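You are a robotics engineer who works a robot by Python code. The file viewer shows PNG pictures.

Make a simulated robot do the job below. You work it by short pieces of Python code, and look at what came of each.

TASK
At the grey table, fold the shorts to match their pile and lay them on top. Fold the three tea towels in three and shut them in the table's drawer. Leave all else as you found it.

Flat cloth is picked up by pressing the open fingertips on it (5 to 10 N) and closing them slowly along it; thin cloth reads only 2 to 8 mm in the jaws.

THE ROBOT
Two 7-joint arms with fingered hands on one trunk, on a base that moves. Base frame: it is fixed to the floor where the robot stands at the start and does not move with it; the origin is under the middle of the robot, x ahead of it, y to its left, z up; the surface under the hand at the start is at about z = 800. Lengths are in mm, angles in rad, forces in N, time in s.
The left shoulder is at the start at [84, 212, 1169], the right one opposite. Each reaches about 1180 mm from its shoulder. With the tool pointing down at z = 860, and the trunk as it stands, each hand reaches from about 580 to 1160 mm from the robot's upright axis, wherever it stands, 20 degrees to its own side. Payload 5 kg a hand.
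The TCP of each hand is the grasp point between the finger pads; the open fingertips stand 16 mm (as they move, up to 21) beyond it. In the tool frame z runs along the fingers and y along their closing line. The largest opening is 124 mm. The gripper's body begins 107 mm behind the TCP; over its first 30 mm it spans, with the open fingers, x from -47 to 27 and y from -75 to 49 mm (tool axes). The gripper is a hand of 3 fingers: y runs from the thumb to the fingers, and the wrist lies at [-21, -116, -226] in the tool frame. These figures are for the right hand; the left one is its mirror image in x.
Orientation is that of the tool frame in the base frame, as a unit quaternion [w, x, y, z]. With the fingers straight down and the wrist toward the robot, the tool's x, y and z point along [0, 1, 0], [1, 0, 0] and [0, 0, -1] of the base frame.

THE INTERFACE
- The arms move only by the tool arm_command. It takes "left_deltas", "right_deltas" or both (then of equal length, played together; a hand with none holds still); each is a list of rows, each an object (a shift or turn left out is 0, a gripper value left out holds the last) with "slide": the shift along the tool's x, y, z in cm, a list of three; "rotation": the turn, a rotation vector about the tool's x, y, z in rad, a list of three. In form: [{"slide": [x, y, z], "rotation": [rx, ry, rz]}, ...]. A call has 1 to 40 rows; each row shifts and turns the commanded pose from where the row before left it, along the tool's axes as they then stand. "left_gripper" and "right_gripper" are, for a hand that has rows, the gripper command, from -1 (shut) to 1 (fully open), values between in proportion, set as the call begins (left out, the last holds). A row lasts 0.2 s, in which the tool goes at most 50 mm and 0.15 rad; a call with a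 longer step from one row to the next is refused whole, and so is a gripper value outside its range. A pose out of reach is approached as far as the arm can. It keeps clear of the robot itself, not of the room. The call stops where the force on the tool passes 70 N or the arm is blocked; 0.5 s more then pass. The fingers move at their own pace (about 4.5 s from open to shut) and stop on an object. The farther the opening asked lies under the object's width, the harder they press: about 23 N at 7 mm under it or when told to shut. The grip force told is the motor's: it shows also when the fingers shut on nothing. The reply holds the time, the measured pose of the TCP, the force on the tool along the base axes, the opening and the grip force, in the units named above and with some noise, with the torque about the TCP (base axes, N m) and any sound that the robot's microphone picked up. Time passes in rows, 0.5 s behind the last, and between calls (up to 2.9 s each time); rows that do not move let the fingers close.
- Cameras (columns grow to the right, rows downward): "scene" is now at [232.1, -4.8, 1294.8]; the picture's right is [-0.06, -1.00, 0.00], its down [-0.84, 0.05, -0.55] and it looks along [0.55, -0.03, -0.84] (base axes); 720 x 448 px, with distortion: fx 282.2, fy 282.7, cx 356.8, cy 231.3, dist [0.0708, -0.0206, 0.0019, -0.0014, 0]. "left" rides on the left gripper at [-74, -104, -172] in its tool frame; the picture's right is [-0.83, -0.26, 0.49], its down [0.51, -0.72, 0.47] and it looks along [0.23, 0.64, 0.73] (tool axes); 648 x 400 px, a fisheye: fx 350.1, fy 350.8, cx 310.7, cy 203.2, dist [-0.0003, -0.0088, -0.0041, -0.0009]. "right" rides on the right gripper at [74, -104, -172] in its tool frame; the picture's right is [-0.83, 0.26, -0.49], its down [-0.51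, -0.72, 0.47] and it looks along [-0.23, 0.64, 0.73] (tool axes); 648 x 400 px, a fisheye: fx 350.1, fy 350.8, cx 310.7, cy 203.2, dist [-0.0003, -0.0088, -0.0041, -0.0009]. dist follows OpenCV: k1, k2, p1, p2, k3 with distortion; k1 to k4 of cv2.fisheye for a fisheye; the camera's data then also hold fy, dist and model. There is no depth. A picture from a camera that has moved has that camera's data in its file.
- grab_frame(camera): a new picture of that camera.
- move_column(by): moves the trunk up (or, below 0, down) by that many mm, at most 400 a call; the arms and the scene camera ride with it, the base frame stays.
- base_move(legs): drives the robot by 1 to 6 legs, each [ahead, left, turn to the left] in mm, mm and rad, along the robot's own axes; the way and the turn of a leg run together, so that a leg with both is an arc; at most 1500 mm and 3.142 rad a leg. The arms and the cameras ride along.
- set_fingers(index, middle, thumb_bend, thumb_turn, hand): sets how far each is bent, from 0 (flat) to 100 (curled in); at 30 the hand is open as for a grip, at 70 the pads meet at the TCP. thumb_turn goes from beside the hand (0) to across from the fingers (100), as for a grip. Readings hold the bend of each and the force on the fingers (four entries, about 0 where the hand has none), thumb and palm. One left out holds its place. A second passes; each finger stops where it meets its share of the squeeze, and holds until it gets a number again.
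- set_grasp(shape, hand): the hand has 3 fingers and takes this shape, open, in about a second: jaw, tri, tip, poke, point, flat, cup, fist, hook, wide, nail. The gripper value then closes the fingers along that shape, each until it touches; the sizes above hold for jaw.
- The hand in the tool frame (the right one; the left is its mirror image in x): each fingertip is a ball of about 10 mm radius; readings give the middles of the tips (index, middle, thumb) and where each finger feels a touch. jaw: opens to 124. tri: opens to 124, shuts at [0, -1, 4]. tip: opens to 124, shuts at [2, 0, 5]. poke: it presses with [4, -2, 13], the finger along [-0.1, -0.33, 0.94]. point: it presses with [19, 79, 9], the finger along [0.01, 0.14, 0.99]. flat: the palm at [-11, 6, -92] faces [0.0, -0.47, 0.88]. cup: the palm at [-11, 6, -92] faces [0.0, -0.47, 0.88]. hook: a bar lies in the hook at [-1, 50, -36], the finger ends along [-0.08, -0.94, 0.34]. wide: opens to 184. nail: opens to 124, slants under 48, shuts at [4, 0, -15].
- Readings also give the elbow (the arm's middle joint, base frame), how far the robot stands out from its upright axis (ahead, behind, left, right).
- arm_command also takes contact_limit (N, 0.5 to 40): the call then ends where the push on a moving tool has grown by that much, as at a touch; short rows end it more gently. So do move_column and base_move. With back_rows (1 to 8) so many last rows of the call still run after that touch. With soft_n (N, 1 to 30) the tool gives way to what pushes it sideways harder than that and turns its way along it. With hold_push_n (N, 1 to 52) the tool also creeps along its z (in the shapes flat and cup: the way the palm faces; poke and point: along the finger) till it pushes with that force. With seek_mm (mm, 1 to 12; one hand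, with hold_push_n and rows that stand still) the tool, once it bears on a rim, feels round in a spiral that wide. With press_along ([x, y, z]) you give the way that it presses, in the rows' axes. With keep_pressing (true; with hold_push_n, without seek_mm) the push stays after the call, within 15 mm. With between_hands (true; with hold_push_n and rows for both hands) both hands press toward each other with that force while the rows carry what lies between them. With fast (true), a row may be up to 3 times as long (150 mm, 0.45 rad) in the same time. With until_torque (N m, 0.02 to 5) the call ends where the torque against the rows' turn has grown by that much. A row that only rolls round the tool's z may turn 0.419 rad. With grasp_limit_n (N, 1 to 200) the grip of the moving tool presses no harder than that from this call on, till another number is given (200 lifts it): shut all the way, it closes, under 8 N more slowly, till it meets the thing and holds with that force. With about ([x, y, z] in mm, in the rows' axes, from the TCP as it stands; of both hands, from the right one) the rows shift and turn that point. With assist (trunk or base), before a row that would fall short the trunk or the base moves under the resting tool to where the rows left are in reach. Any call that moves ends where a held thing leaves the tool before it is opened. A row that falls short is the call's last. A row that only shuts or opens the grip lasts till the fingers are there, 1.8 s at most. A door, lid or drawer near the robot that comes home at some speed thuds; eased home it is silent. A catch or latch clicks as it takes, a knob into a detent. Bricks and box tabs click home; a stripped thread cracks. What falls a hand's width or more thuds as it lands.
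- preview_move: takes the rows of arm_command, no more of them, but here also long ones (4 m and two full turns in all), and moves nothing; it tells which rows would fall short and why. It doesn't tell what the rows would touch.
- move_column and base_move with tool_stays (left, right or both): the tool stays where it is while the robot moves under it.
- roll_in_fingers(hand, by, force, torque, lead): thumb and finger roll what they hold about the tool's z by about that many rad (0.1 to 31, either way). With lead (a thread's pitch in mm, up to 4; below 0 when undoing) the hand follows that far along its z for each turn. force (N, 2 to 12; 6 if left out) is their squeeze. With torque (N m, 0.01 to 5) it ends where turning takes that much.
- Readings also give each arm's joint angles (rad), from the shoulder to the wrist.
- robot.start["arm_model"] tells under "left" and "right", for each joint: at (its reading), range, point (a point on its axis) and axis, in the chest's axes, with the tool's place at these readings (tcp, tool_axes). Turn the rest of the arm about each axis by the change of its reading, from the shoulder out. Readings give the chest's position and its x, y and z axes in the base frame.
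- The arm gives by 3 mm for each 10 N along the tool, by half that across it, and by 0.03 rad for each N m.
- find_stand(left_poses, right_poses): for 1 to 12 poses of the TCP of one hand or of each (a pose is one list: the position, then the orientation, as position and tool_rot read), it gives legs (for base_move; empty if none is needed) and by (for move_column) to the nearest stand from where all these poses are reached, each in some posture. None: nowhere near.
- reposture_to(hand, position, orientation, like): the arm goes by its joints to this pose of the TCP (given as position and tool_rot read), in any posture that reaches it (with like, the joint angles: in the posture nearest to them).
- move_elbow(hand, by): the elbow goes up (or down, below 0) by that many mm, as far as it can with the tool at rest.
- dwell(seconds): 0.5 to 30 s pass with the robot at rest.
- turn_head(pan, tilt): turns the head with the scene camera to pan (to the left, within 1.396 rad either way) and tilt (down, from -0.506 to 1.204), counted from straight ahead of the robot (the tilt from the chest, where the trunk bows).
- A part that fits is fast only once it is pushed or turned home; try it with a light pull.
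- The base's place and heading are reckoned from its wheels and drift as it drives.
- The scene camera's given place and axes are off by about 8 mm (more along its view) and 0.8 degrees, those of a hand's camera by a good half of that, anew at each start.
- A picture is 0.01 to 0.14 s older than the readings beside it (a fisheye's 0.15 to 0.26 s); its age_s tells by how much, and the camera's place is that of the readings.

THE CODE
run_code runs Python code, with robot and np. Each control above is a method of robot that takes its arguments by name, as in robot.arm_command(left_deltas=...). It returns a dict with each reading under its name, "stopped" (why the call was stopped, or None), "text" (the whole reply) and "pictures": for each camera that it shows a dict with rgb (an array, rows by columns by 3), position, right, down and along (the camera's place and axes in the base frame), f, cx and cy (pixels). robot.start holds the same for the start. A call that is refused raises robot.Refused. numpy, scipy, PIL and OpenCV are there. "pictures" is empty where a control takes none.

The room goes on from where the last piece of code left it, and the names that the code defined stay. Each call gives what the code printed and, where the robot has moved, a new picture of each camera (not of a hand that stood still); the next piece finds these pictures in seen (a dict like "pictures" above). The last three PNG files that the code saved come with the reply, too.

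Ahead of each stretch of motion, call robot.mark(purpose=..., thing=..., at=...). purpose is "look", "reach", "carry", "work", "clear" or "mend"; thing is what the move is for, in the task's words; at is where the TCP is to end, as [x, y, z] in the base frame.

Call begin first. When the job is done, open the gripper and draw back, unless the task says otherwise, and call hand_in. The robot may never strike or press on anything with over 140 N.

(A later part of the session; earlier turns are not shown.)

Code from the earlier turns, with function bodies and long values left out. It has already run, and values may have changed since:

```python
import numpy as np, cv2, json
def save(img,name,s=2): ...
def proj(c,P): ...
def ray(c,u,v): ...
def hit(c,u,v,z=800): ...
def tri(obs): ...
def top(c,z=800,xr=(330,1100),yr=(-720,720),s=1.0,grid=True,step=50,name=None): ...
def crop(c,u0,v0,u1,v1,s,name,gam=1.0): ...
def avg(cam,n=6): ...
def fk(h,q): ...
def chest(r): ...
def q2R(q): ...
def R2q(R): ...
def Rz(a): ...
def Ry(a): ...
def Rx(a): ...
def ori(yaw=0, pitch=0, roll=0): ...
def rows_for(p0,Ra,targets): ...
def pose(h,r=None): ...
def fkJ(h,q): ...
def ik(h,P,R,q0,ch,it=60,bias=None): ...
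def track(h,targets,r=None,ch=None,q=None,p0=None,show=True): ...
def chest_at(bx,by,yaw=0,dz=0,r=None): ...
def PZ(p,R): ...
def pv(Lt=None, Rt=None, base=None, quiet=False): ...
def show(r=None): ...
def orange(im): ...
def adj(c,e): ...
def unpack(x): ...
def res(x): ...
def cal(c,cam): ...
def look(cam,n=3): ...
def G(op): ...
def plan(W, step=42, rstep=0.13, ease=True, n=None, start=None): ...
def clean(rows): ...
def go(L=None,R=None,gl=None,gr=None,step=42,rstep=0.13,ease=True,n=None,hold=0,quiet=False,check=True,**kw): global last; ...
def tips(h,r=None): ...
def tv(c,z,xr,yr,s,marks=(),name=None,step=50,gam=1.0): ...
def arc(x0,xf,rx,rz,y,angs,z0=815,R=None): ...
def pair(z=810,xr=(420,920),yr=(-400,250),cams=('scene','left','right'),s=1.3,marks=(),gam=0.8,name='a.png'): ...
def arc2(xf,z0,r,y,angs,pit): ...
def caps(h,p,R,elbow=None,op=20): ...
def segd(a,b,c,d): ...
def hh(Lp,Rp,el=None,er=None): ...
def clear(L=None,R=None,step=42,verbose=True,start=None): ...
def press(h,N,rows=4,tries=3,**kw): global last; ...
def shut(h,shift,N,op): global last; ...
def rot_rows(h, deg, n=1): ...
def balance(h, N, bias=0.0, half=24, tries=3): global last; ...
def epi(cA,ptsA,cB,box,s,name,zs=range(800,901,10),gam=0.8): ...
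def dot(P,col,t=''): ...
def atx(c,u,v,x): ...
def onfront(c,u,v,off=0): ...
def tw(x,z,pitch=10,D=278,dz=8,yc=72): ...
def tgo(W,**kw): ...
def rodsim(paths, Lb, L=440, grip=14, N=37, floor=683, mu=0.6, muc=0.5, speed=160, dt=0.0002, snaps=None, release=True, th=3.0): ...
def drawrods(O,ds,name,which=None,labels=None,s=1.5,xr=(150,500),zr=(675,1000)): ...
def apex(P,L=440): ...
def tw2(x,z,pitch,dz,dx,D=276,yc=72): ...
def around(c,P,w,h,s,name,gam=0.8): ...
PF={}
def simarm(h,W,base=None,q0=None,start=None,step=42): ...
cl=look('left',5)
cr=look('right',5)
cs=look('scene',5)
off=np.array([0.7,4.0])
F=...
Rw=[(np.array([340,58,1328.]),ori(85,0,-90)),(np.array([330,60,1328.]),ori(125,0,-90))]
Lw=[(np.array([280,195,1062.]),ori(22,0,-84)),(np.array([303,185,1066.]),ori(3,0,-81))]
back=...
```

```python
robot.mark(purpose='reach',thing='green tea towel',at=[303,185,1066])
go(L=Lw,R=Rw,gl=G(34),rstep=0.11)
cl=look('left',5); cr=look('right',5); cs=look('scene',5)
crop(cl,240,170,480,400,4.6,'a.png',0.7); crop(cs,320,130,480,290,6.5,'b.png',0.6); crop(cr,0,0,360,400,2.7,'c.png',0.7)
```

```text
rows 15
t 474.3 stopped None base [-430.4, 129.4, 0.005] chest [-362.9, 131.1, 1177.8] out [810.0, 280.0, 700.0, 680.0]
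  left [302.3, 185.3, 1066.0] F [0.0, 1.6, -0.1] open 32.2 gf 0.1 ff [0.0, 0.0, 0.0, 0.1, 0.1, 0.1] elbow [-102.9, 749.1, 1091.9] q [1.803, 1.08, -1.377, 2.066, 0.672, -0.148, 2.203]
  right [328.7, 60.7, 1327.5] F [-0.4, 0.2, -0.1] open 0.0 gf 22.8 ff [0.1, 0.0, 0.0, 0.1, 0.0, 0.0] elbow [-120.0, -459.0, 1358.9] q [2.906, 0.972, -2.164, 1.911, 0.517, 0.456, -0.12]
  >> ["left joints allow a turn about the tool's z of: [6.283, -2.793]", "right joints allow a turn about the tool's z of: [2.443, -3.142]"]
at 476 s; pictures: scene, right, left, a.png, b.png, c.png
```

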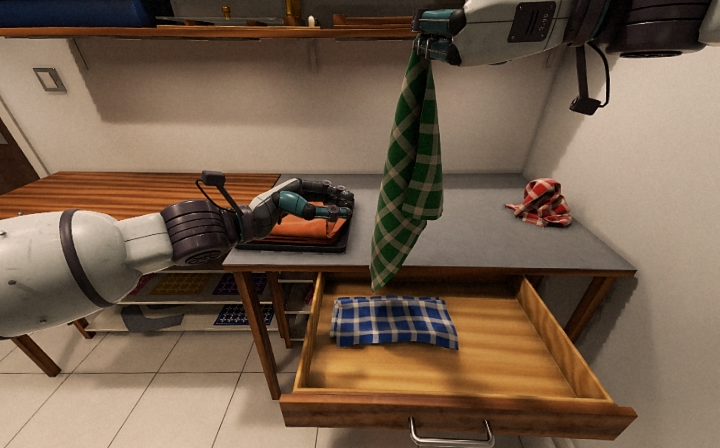

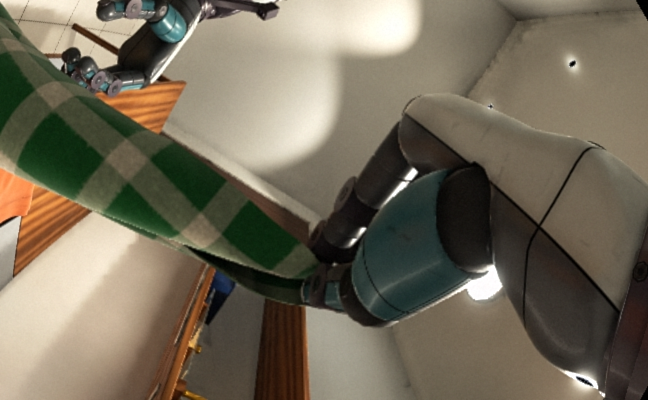

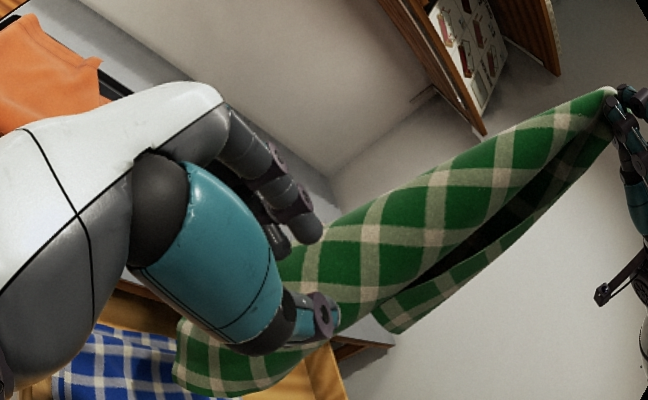

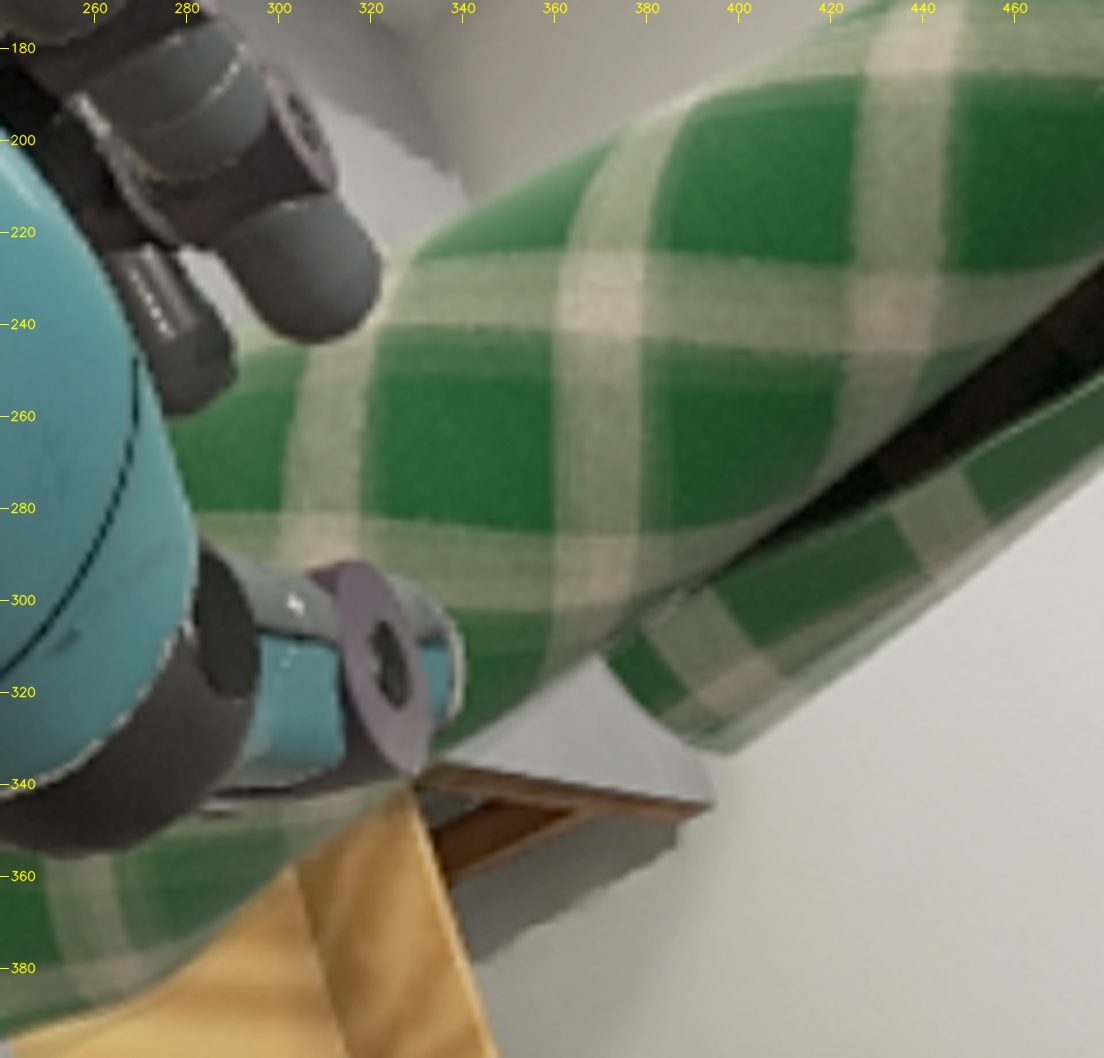

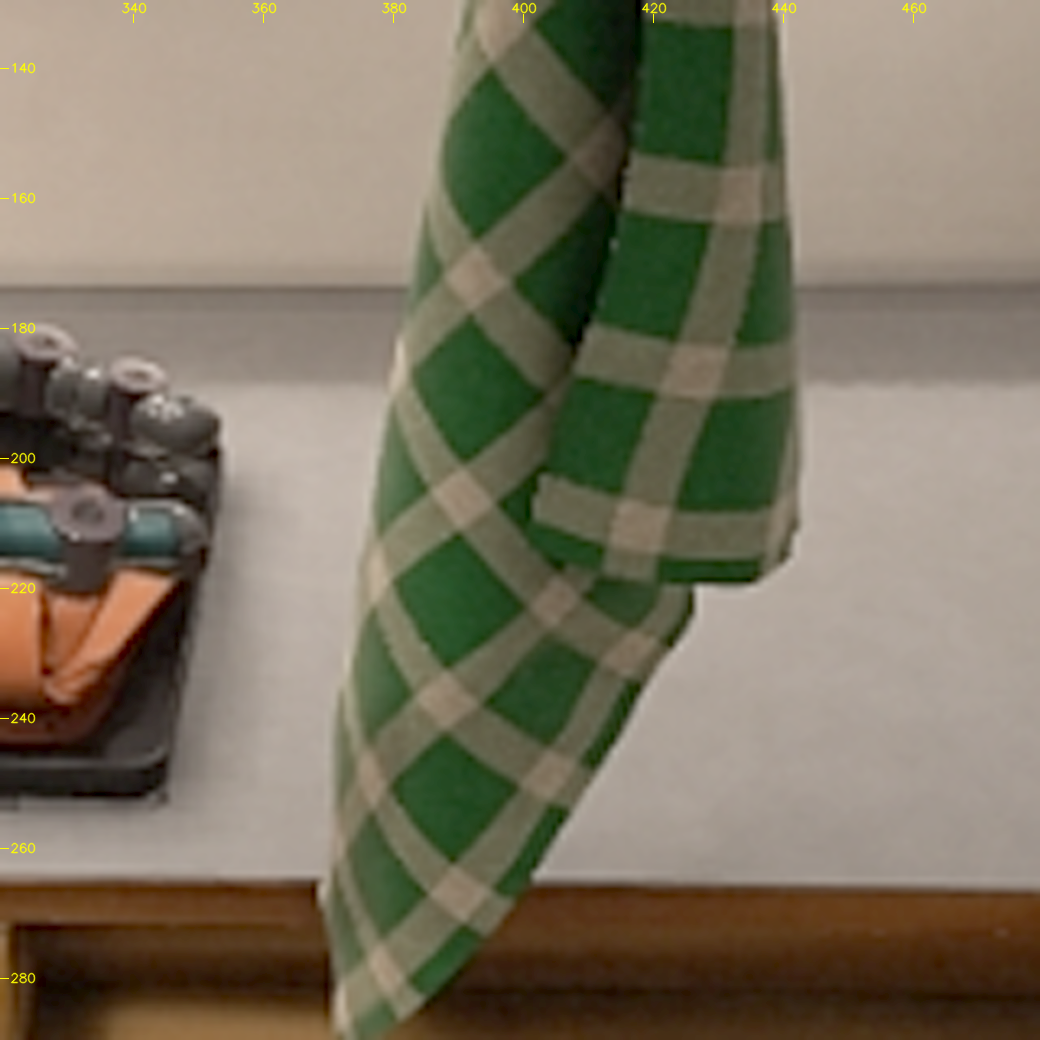

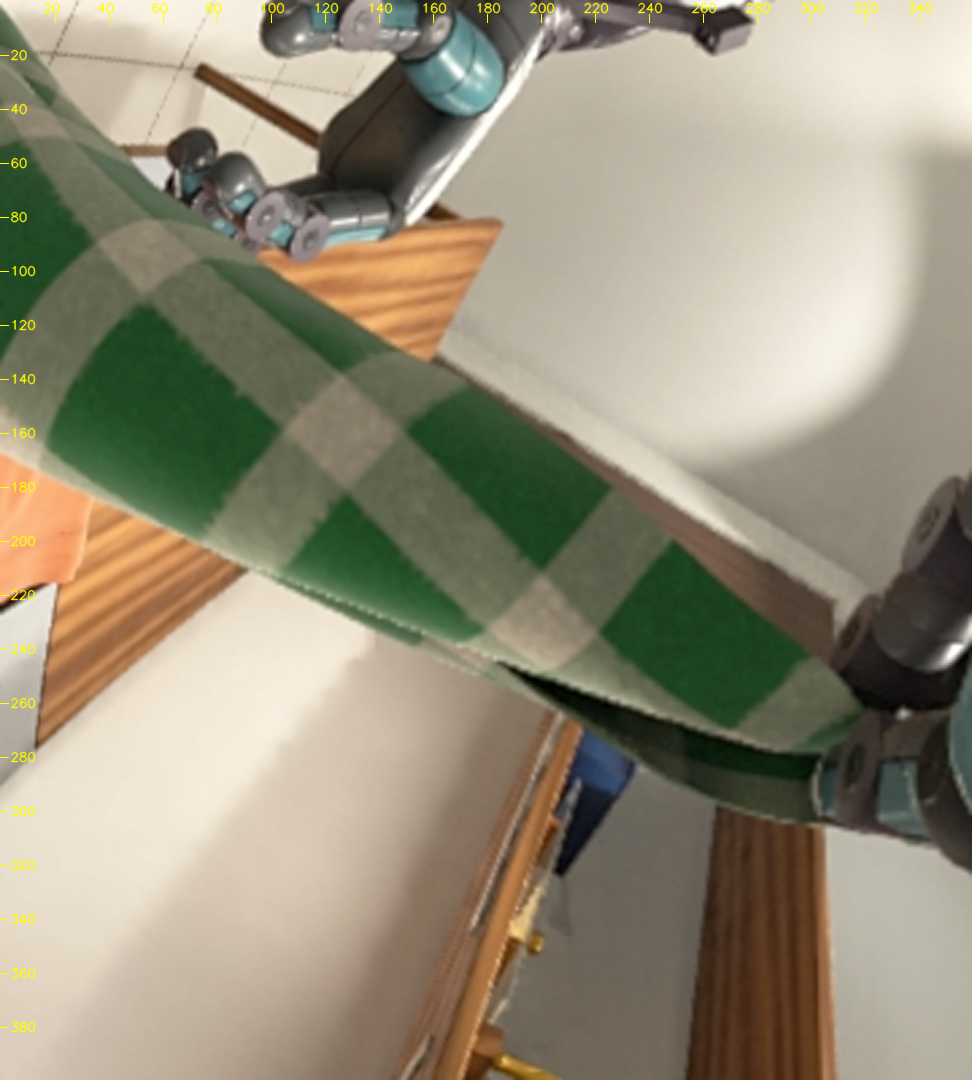

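```python
cl=look('left',5); cl=look('left',5); cs=look('scene',5)
crop(cl,290,170,530,370,5,'a.png',0.7); crop(cs,355,130,455,270,8,'b.png',0.6)
for t in tips('left'): print(np.round(t),proj(cs,t),proj(cl,t))
```

```text
[ 328.  180. 1073.] [347.98 199.53] [316.51 238.53]
[ 330.  184. 1049.] [346.6  209.54] [284.87 253.99]
[ 274.  181. 1066.] [345.47 215.6 ] [330.89 319.16]
at 476 s; pictures: a.png, b.png
```

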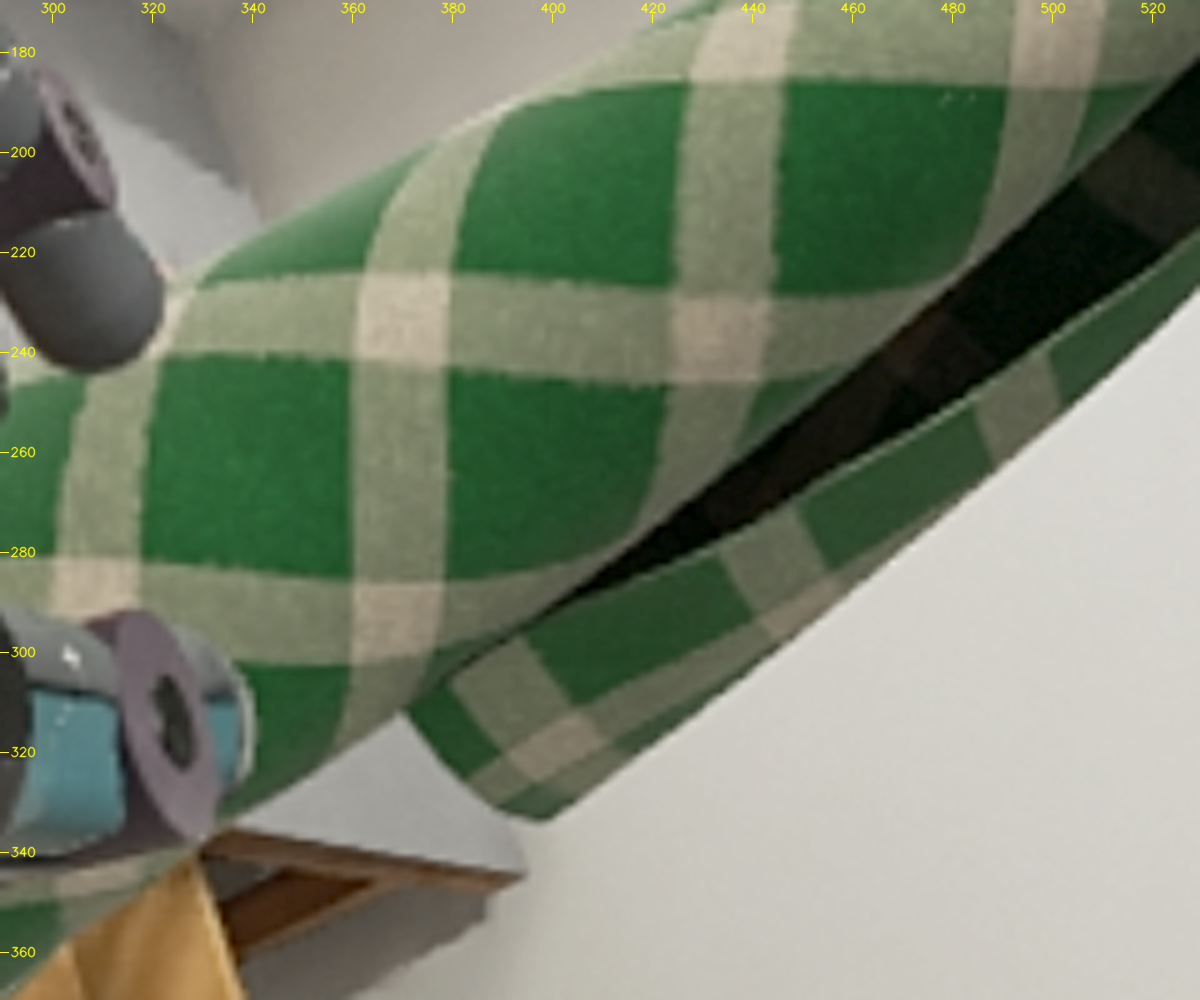

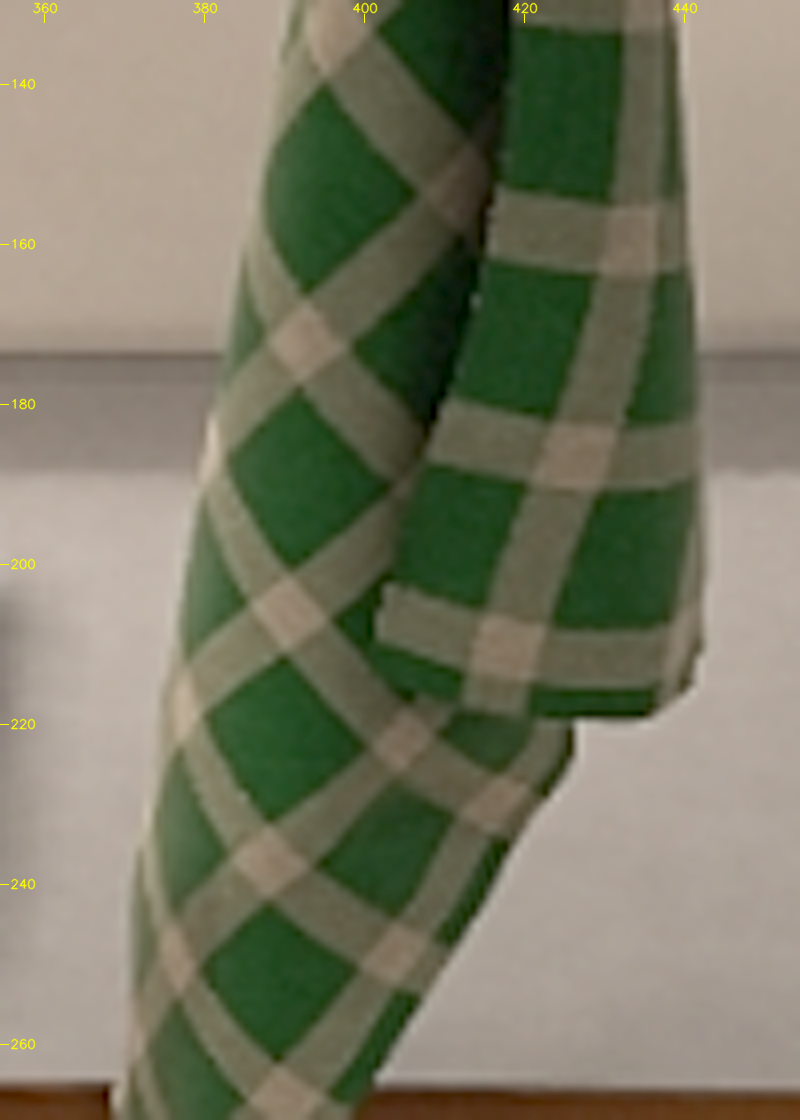

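```python
off=np.array([-1,4.0])
F={'K1':((400,318),(418,210.5)),'e1':((386,301),(402,206)),'e2':((441,276),(409,184)),'e3':((491,244),(415.5,157)),'K1u':((451,292),(426.5,186.5)),'tip':((370,310),(400,213.5)),
'Ja':((369,294),(390.5,206)),'Jb':((434,237),(392.5,172.5)),'Jc':((370,233),(380.5,186)),'Jd':((309,289),(377.5,217)),'Je':((501,178),(395.5,134)),'Jf':((475,241),(411.5,152))}
for k,(a,b) in F.items():
    PF[k],e=tri([(cl,*a),(cs,*(np.array(b)+off))]); print(k,PF[k].round(),e)
```

```text
K1 [ 307.   43. 1054.] [0.8, 0.8]
e1 [ 315.   74. 1059.] [0.9, 0.9]
e2 [ 312.   65. 1109.] [1.6, 1.6]
e3 [ 314.   58. 1159.] [0.7, 0.7]
K1u [ 307.   33. 1106.] [0.7, 0.7]
tip [ 314.   76. 1043.] [1.3, 1.3]
Ja [ 319.   96. 1056.] [0.5, 0.5]
Jb [ 330.   96. 1124.] [1.5, 1.5]
Jc [ 354.  117. 1084.] [1.1, 1.1]
Jd [ 338.  121. 1018.] [0.5, 0.5]
Je [ 338.   95. 1193.] [1.7, 1.7]
Jf [ 326.   63. 1156.] [7.0, 7.0]
at 476 s; pictures: none, as the robot has not moved
```

```python
Rc2=ori(30,0,-82)
robot.mark(purpose='reach',thing='green tea towel',at=[310,79,1064])
go(L=[(np.array([273,122,1065.]),ori(26,0,-82)),(np.array([282,90,1064.]),Rc2)],gl=G(40),step=26,quiet=True)
go(L=[(np.array([311,80,1064.]),Rc2)],n=4)
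robot.grab_frame(camera='scene')
cl=look('left',3); cl=look('left',4); cs=look('scene',5)
crop(cl,260,170,500,370,5,'a.png',0.7); crop(cs,345,140,455,260,9,'b.png',0.6)
for t in tips('left'): print(np.round(t),proj(cs,t),proj(cl,t))
```

```text
rows 4
t 479.4 stopped None base [-430.3, 129.4, 0.005] chest [-362.5, 130.8, 1178.0] out [790.0, 280.0, 570.0, 680.0]
  left [311.4, 79.6, 1064.3] F [0.5, 0.9, -0.4] open 37.2 gf 0.1 ff [0.0, 0.0, 0.0, 0.0, 0.0, 0.0] elbow [-35.0, 611.0, 921.1] q [1.412, 0.654, -0.993, 2.231, -0.014, -1.04, 2.52]
  right [329.1, 60.2, 1327.0] F [-0.2, 0.0, -0.1] open 0.0 gf 23.2 ff [0.0, 0.0, 0.0, 0.0, 0.1, 0.1] elbow [-120.0, -459.0, 1358.9] q [2.906, 0.974, -2.164, 1.911, 0.517, 0.456, -0.122]
  >> ["left joints allow a turn about the tool's z of: [1.047, -1.745]"]
[ 340.   89. 1072.] [393.25 198.19] [316.67 232.94]
[ 337.   91. 1048.] [391.26 208.92] [286.44 251.05]
[ 287.   61. 1064.] [409.29 214.64] [332.59 321.89]
at 481 s; pictures: scene, left, a.png, b.png
```

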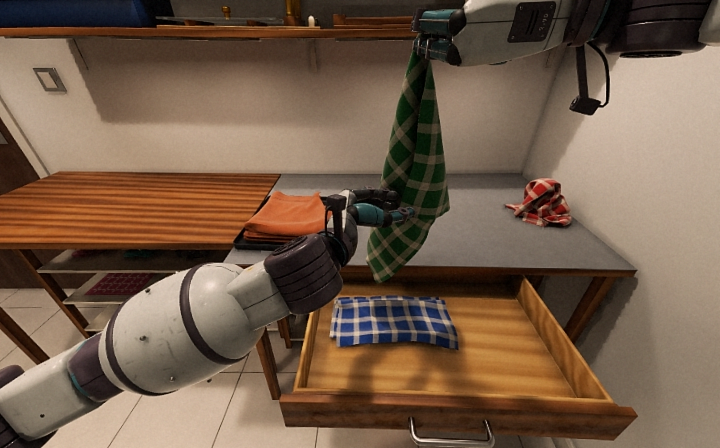

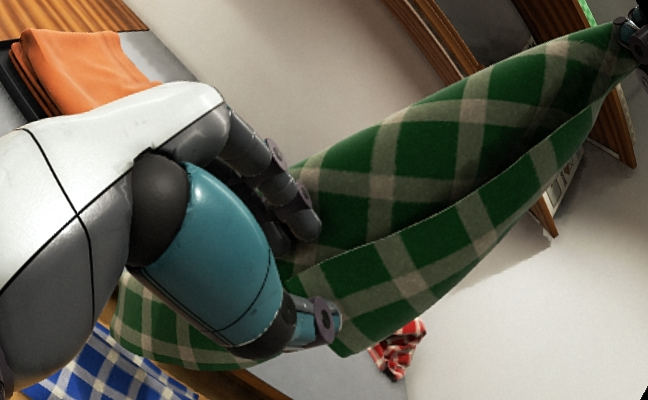

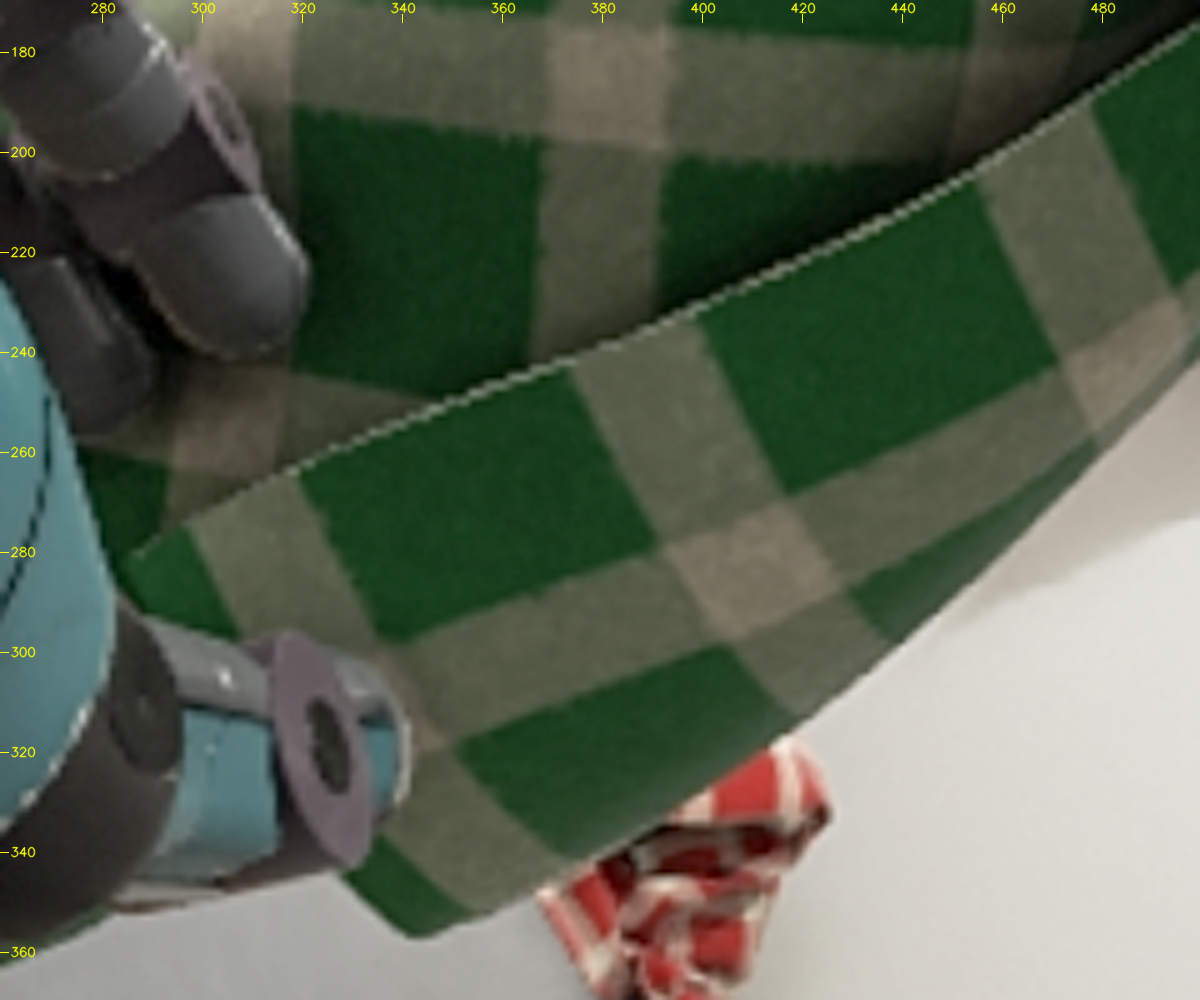

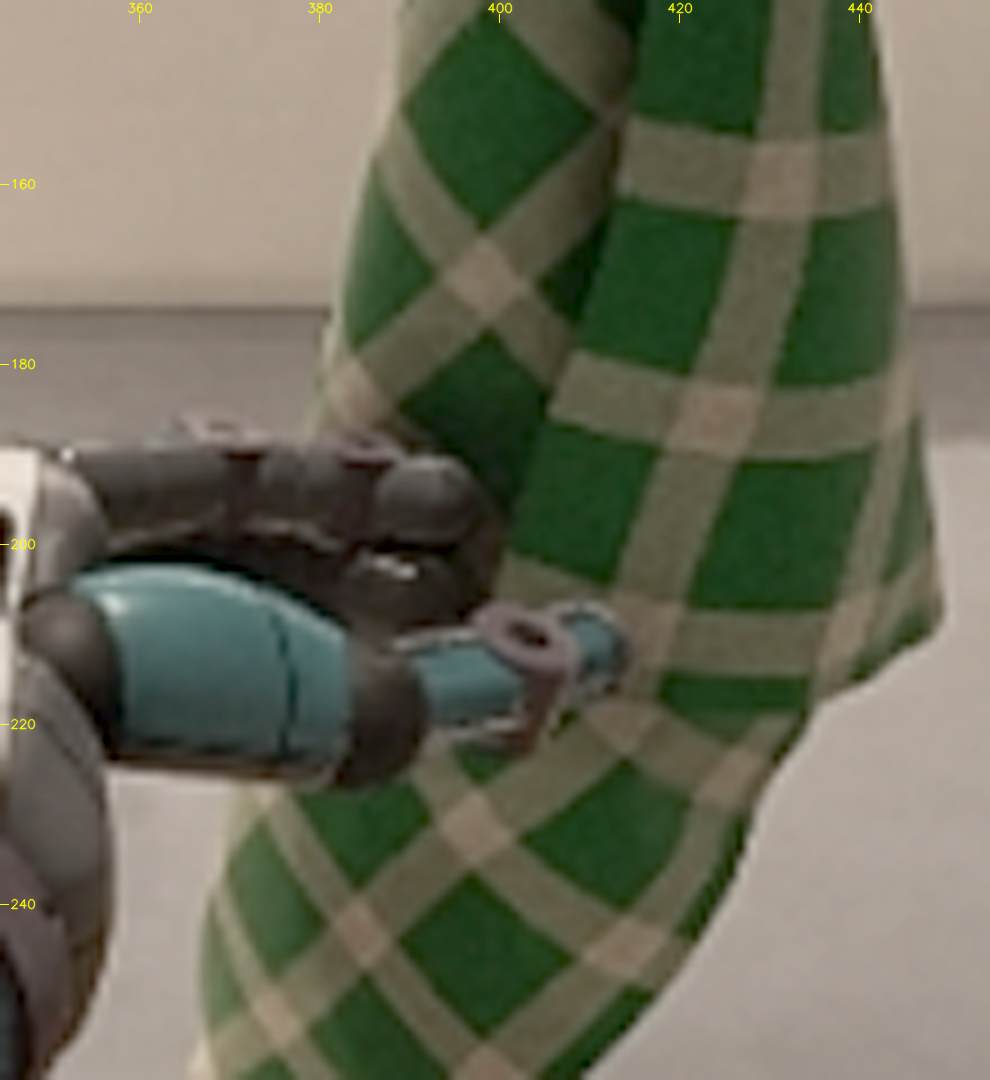

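```python
off=np.array([-0.5,4.0])
F={'e1t':((319,264),(401,201.5)),'e2b':((373,244),(405.5,185.5)),'e2t':((400,232),(407.5,178.5)),'e3':((466,197),(413.5,157)),'K1u':((411,284),(424,186)),'K1uu':((486,243),(431.5,159.5)),'K1tr':((352,319),(420.5,207.5))}
p,R=pose('left')
for k,(a,b) in F.items():
    PF[k],e=tri([(cl,*a),(cs,*(np.array(b)+off))]); print(k,PF[k].round(),e,'tool',(R.T@(PF[k]-p)).round())
print('tip',atx(cl,284,282,PF['e1t'][0]).round())
```

```text
e1t [ 330.   74. 1061.] [0.7, 0.7] tool [ 1. 13. 15.]
e2b [ 322.   69. 1100.] [0.5, 0.5] tool [-37.   4.   9.]
e2t [ 317.   67. 1117.] [1.4, 1.4] tool [-54.  -1.   6.]
e3 [ 317.   61. 1159.] [1.9, 1.9] tool [-96.  -5.   5.]
K1u [ 313.   36. 1104.] [0.7, 0.7] tool [-45. -21.  33.]
K1uu [ 314.   29. 1155.] [1.2, 1.2] tool [-96. -23.  32.]
K1tr [ 310.   37. 1059.] [0.9, 0.9] tool [ -0. -22.  37.]
tip [ 330.   77. 1034.]
at 481 s; pictures: none, as the robot has not moved
```

```python
for a,b in (((381,187),(398.3,171)),((308,179),(383,184)),((461,192),(413.5,152))):
    print(a,tri([(cl,*a),(cs,*(np.array(b)+off))]))
Jb=tri([(cl,381,187),(cs,*(np.array((398.3,171))+off))])[0]
d=ray(cl,304,254)
for t in range(200,270,10):
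    P=cl['position']+d*t; print(t,P.round(),np.linalg.norm(P-Jb).round(),proj(cs,P)-off)
d=ray(cl,284,282)
for t in range(190,260,10):
    P=cl['position']+d*t; print('tip',t,P.round(),np.linalg.norm(P-PF['e2t']).round(),proj(cs,P)-off)
d=ray(cl,319,264)
for t in range(190,260,10):
    P=cl['position']+d*t; print('e1t',t,P.round(),np.linalg.norm(P-PF['e2t']).round(),proj(cs,P)-off)
```

```text
(381, 187) (array([ 349.35,   83.14, 1119.3 ]), [1.8, 1.8])
(308, 179) (array([ 374.61,  110.64, 1079.3 ]), [1.2, 1.2])
(461, 192) (array([ 332.92,   58.23, 1160.49]), [0.6, 0.6])
200 [ 312.   94. 1069.] 64.0 [391.79 201.78]
210 [ 320.   90. 1065.] 62.0 [393.32 201.77]
220 [ 329.   86. 1060.] 63.0 [394.79 201.76]
230 [ 337.   83. 1056.] 64.0 [396.22 201.75]
240 [ 345.   79. 1052.] 68.0 [397.6  201.74]
250 [ 354.   75. 1047.] 72.0 [398.94 201.73]
260 [ 362.   72. 1043.] 78.0 [400.25 201.72]
tip 190 [ 294.   95. 1058.] 70.0 [391.3  211.39]
tip 200 [ 301.   91. 1053.] 71.0 [392.91 211.72]
tip 210 [ 309.   87. 1048.] 73.0 [394.47 212.03]
tip 220 [ 317.   83. 1042.] 76.0 [395.98 212.34]
tip 230 [ 325.   80. 1037.] 81.0 [397.44 212.64]
tip 240 [ 332.   76. 1032.] 87.0 [398.86 212.93]
tip 250 [ 340.   72. 1027.] 93.0 [400.24 213.21]
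e1t 190 [ 301.   88. 1076.] 49.0 [395.   200.92]
e1t 200 [ 310.   84. 1072.] 49.0 [396.76 200.88]
e1t 210 [ 318.   80. 1068.] 51.0 [398.46 200.84]
e1t 220 [ 326.   76. 1064.] 54.0 [400.11 200.8 ]
e1t 230 [ 334.   72. 1060.] 60.0 [401.71 200.76]
e1t 240 [ 342.   68. 1056.] 66.0 [403.26 200.72]
e1t 250 [ 350.   64. 1052.] 73.0 [404.77 200.68]
at 481 s; pictures: none, as the robot has not moved
```

```python
Rc2=ori(12,0,-81)
go(L=[(np.array([319,74,1062.]),ori(22,0,-82)),(np.array([315,60,1059.]),Rc2)],step=9,rstep=0.07)
robot.grab_frame(camera='scene')
cl=look('left',3); cl=look('left',4); cs=look('scene',5)
crop(cl,240,170,480,370,5,'a.png',0.7); crop(cs,345,140,455,260,9,'b.png',0.6)
for t in tips('left'): print(np.round(t),proj(cs,t),proj(cl,t))
```

```text
rows 7
t 483.1 stopped None base [-430.3, 129.4, 0.005] chest [-362.7, 130.8, 1178.3] out [810.0, 280.0, 600.0, 680.0]
  left [314.4, 59.8, 1059.2] F [0.0, 1.6, 0.1] open 37.2 gf 0.2 ff [0.0, 0.0, 0.0, 0.1, 0.1, 0.0] elbow [-32.2, 647.1, 971.0] q [1.527, 0.75, -1.079, 2.11, 0.281, -0.614, 2.384]
  right [329.0, 60.1, 1327.1] F [-0.2, 0.0, -0.3] open 0.0 gf 22.7 ff [0.1, 0.0, 0.0, 0.0, 0.0, 0.1] elbow [-120.0, -459.0, 1358.9] q [2.904, 0.974, -2.164, 1.911, 0.517, 0.454, -0.124]
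  >> ["left joints allow a turn about the tool's z of: [6.283, -2.793]"]
[ 344.   59. 1067.] [407.29 199.83] [316.15 234.15]
[ 343.   63. 1043.] [404.62 210.2 ] [285.81 252.23]
[ 285.   49. 1059.] [415.09 217.73] [331.89 323.68]
at 484 s; pictures: scene, left, a.png, b.png
```

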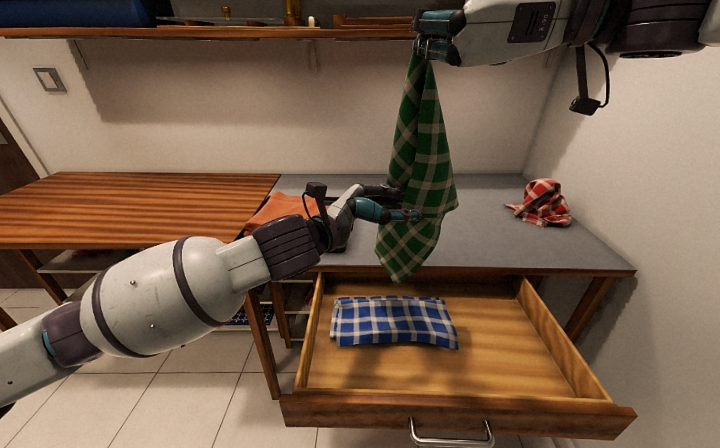

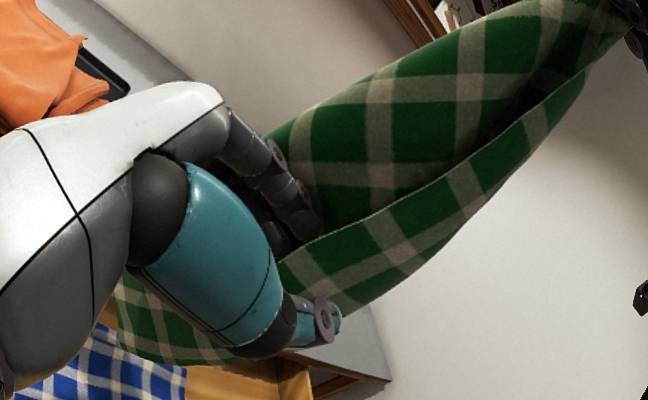

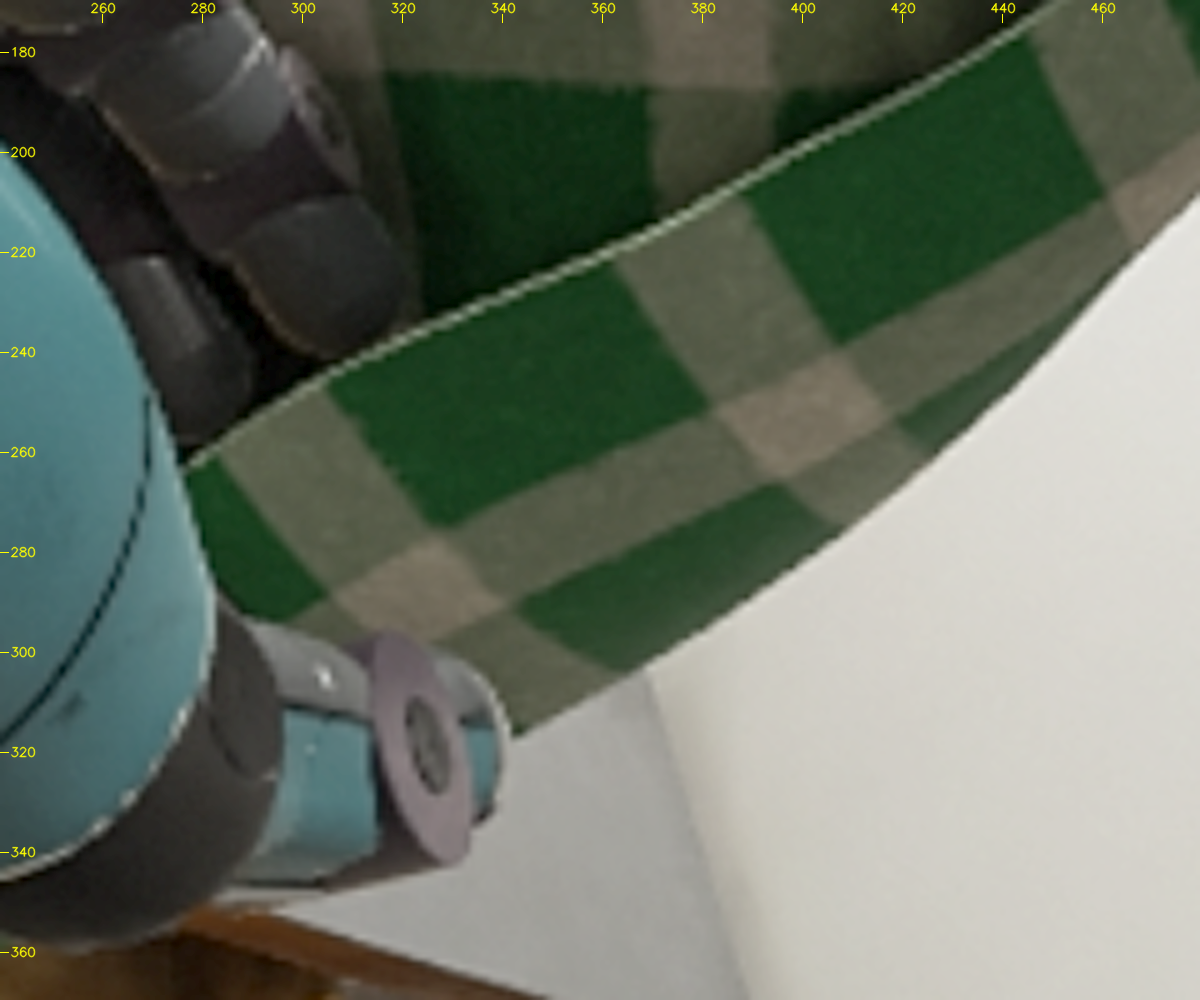

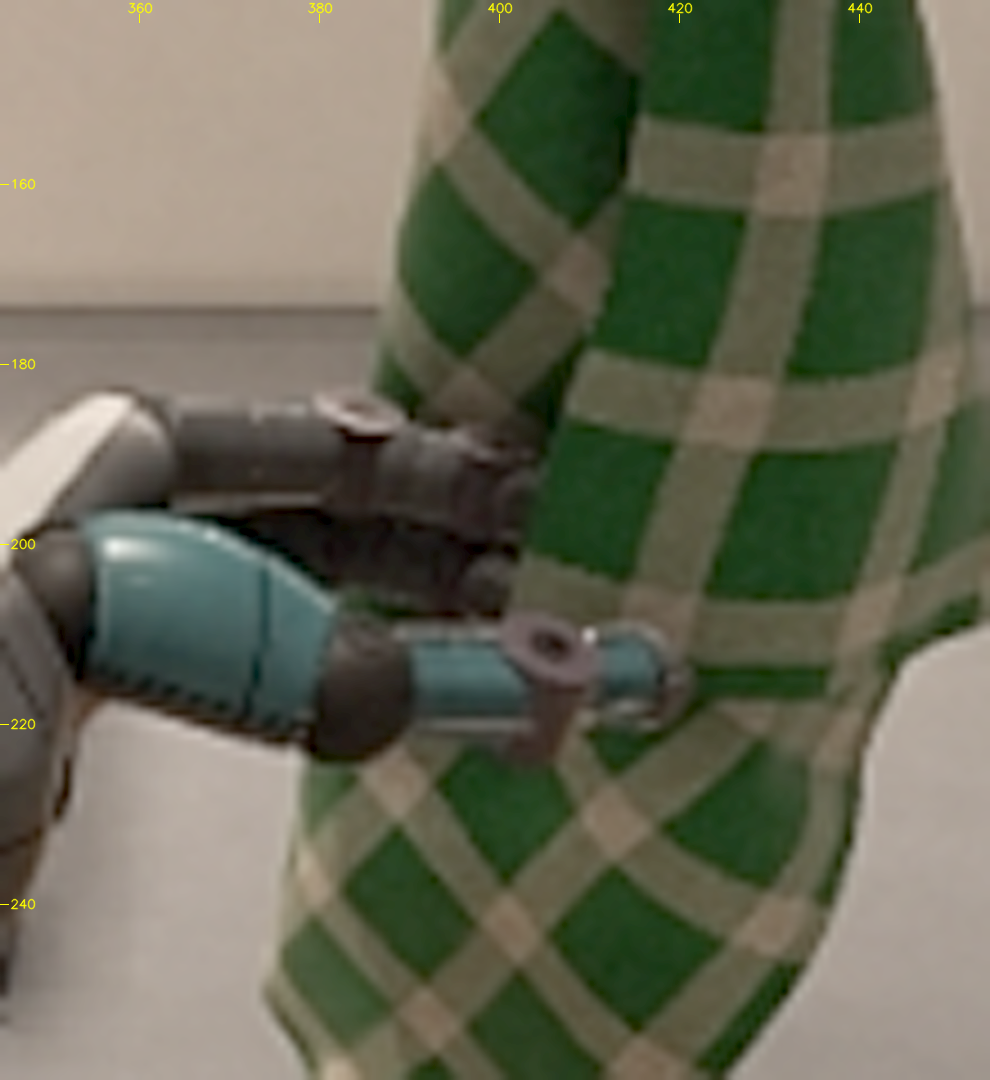

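```python
F={'e1t':((305,245),(402.5,201.5)),'e2b':((362,222),(406.5,185.5)),'e2t':((387,208),(409,178)),'K1u':((400,252),(426,185.5)),'K1tr':((340,290),(422,206.5)),'K1tl':((328,276),(414.5,205))}
p,R=pose('left')
for k,(a,b) in F.items():
    PF[k],e=tri([(cl,*a),(cs,*(np.array(b)+off))]); print(k,PF[k].round(),e,'tool',(R.T@(PF[k]-p)).round())
```

```text
e1t [ 328.   71. 1064.] [1.4, 1.4] tool [-3. 15. -9.]
e2b [ 320.   67. 1101.] [0.7, 0.7] tool [-41.   7. -12.]
e2t [ 321.   64. 1116.] [0.8, 0.8] tool [-56.   8. -11.]
K1u [ 317.   31. 1104.] [1.2, 1.2] tool [-48.  -3.  22.]
K1tr [ 316.   33. 1059.] [0.7, 0.7] tool [-3. -4. 26.]
K1tl [ 318.   48. 1061.] [1.0, 1.0] tool [-3.  2. 12.]
at 484 s; pictures: none, as the robot has not moved
```

```python
T2=p+R@np.array([3,2,5.])
go(L=[(T2,Rc2)],gl=-1,n=3,hold=7)
cl=look('left',3); cs=look('scene',3)
crop(cl,240,170,480,370,5,'a.png',0.7); crop(cs,345,140,465,260,9,'b.png',0.6)
```

```text
rows 10
t 486.3 stopped None base [-430.3, 129.4, 0.005] chest [-362.7, 130.9, 1178.3] out [800.0, 280.0, 600.0, 680.0]
  left [317.1, 55.6, 1054.9] F [-0.2, 1.3, 0.5] open 0.0 gf 23.0 ff [0.2, 0.0, 0.0, 0.0, 0.1, 0.0] elbow [-27.9, 642.9, 971.1] q [1.534, 0.74, -1.087, 2.1, 0.291, -0.62, 2.375]
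  right [329.0, 60.2, 1327.1] F [-0.3, 0.1, -0.5] open 0.0 gf 23.3 ff [0.0, 0.1, 0.1, 0.0, 0.1, 0.0] elbow [-120.0, -459.0, 1358.9] q [2.904, 0.974, -2.164, 1.911, 0.517, 0.456, -0.124]
  >> ["left joints allow a turn about the tool's z of: [6.283, -2.793]"]
at 488 s; pictures: scene, left, a.png, b.png
```

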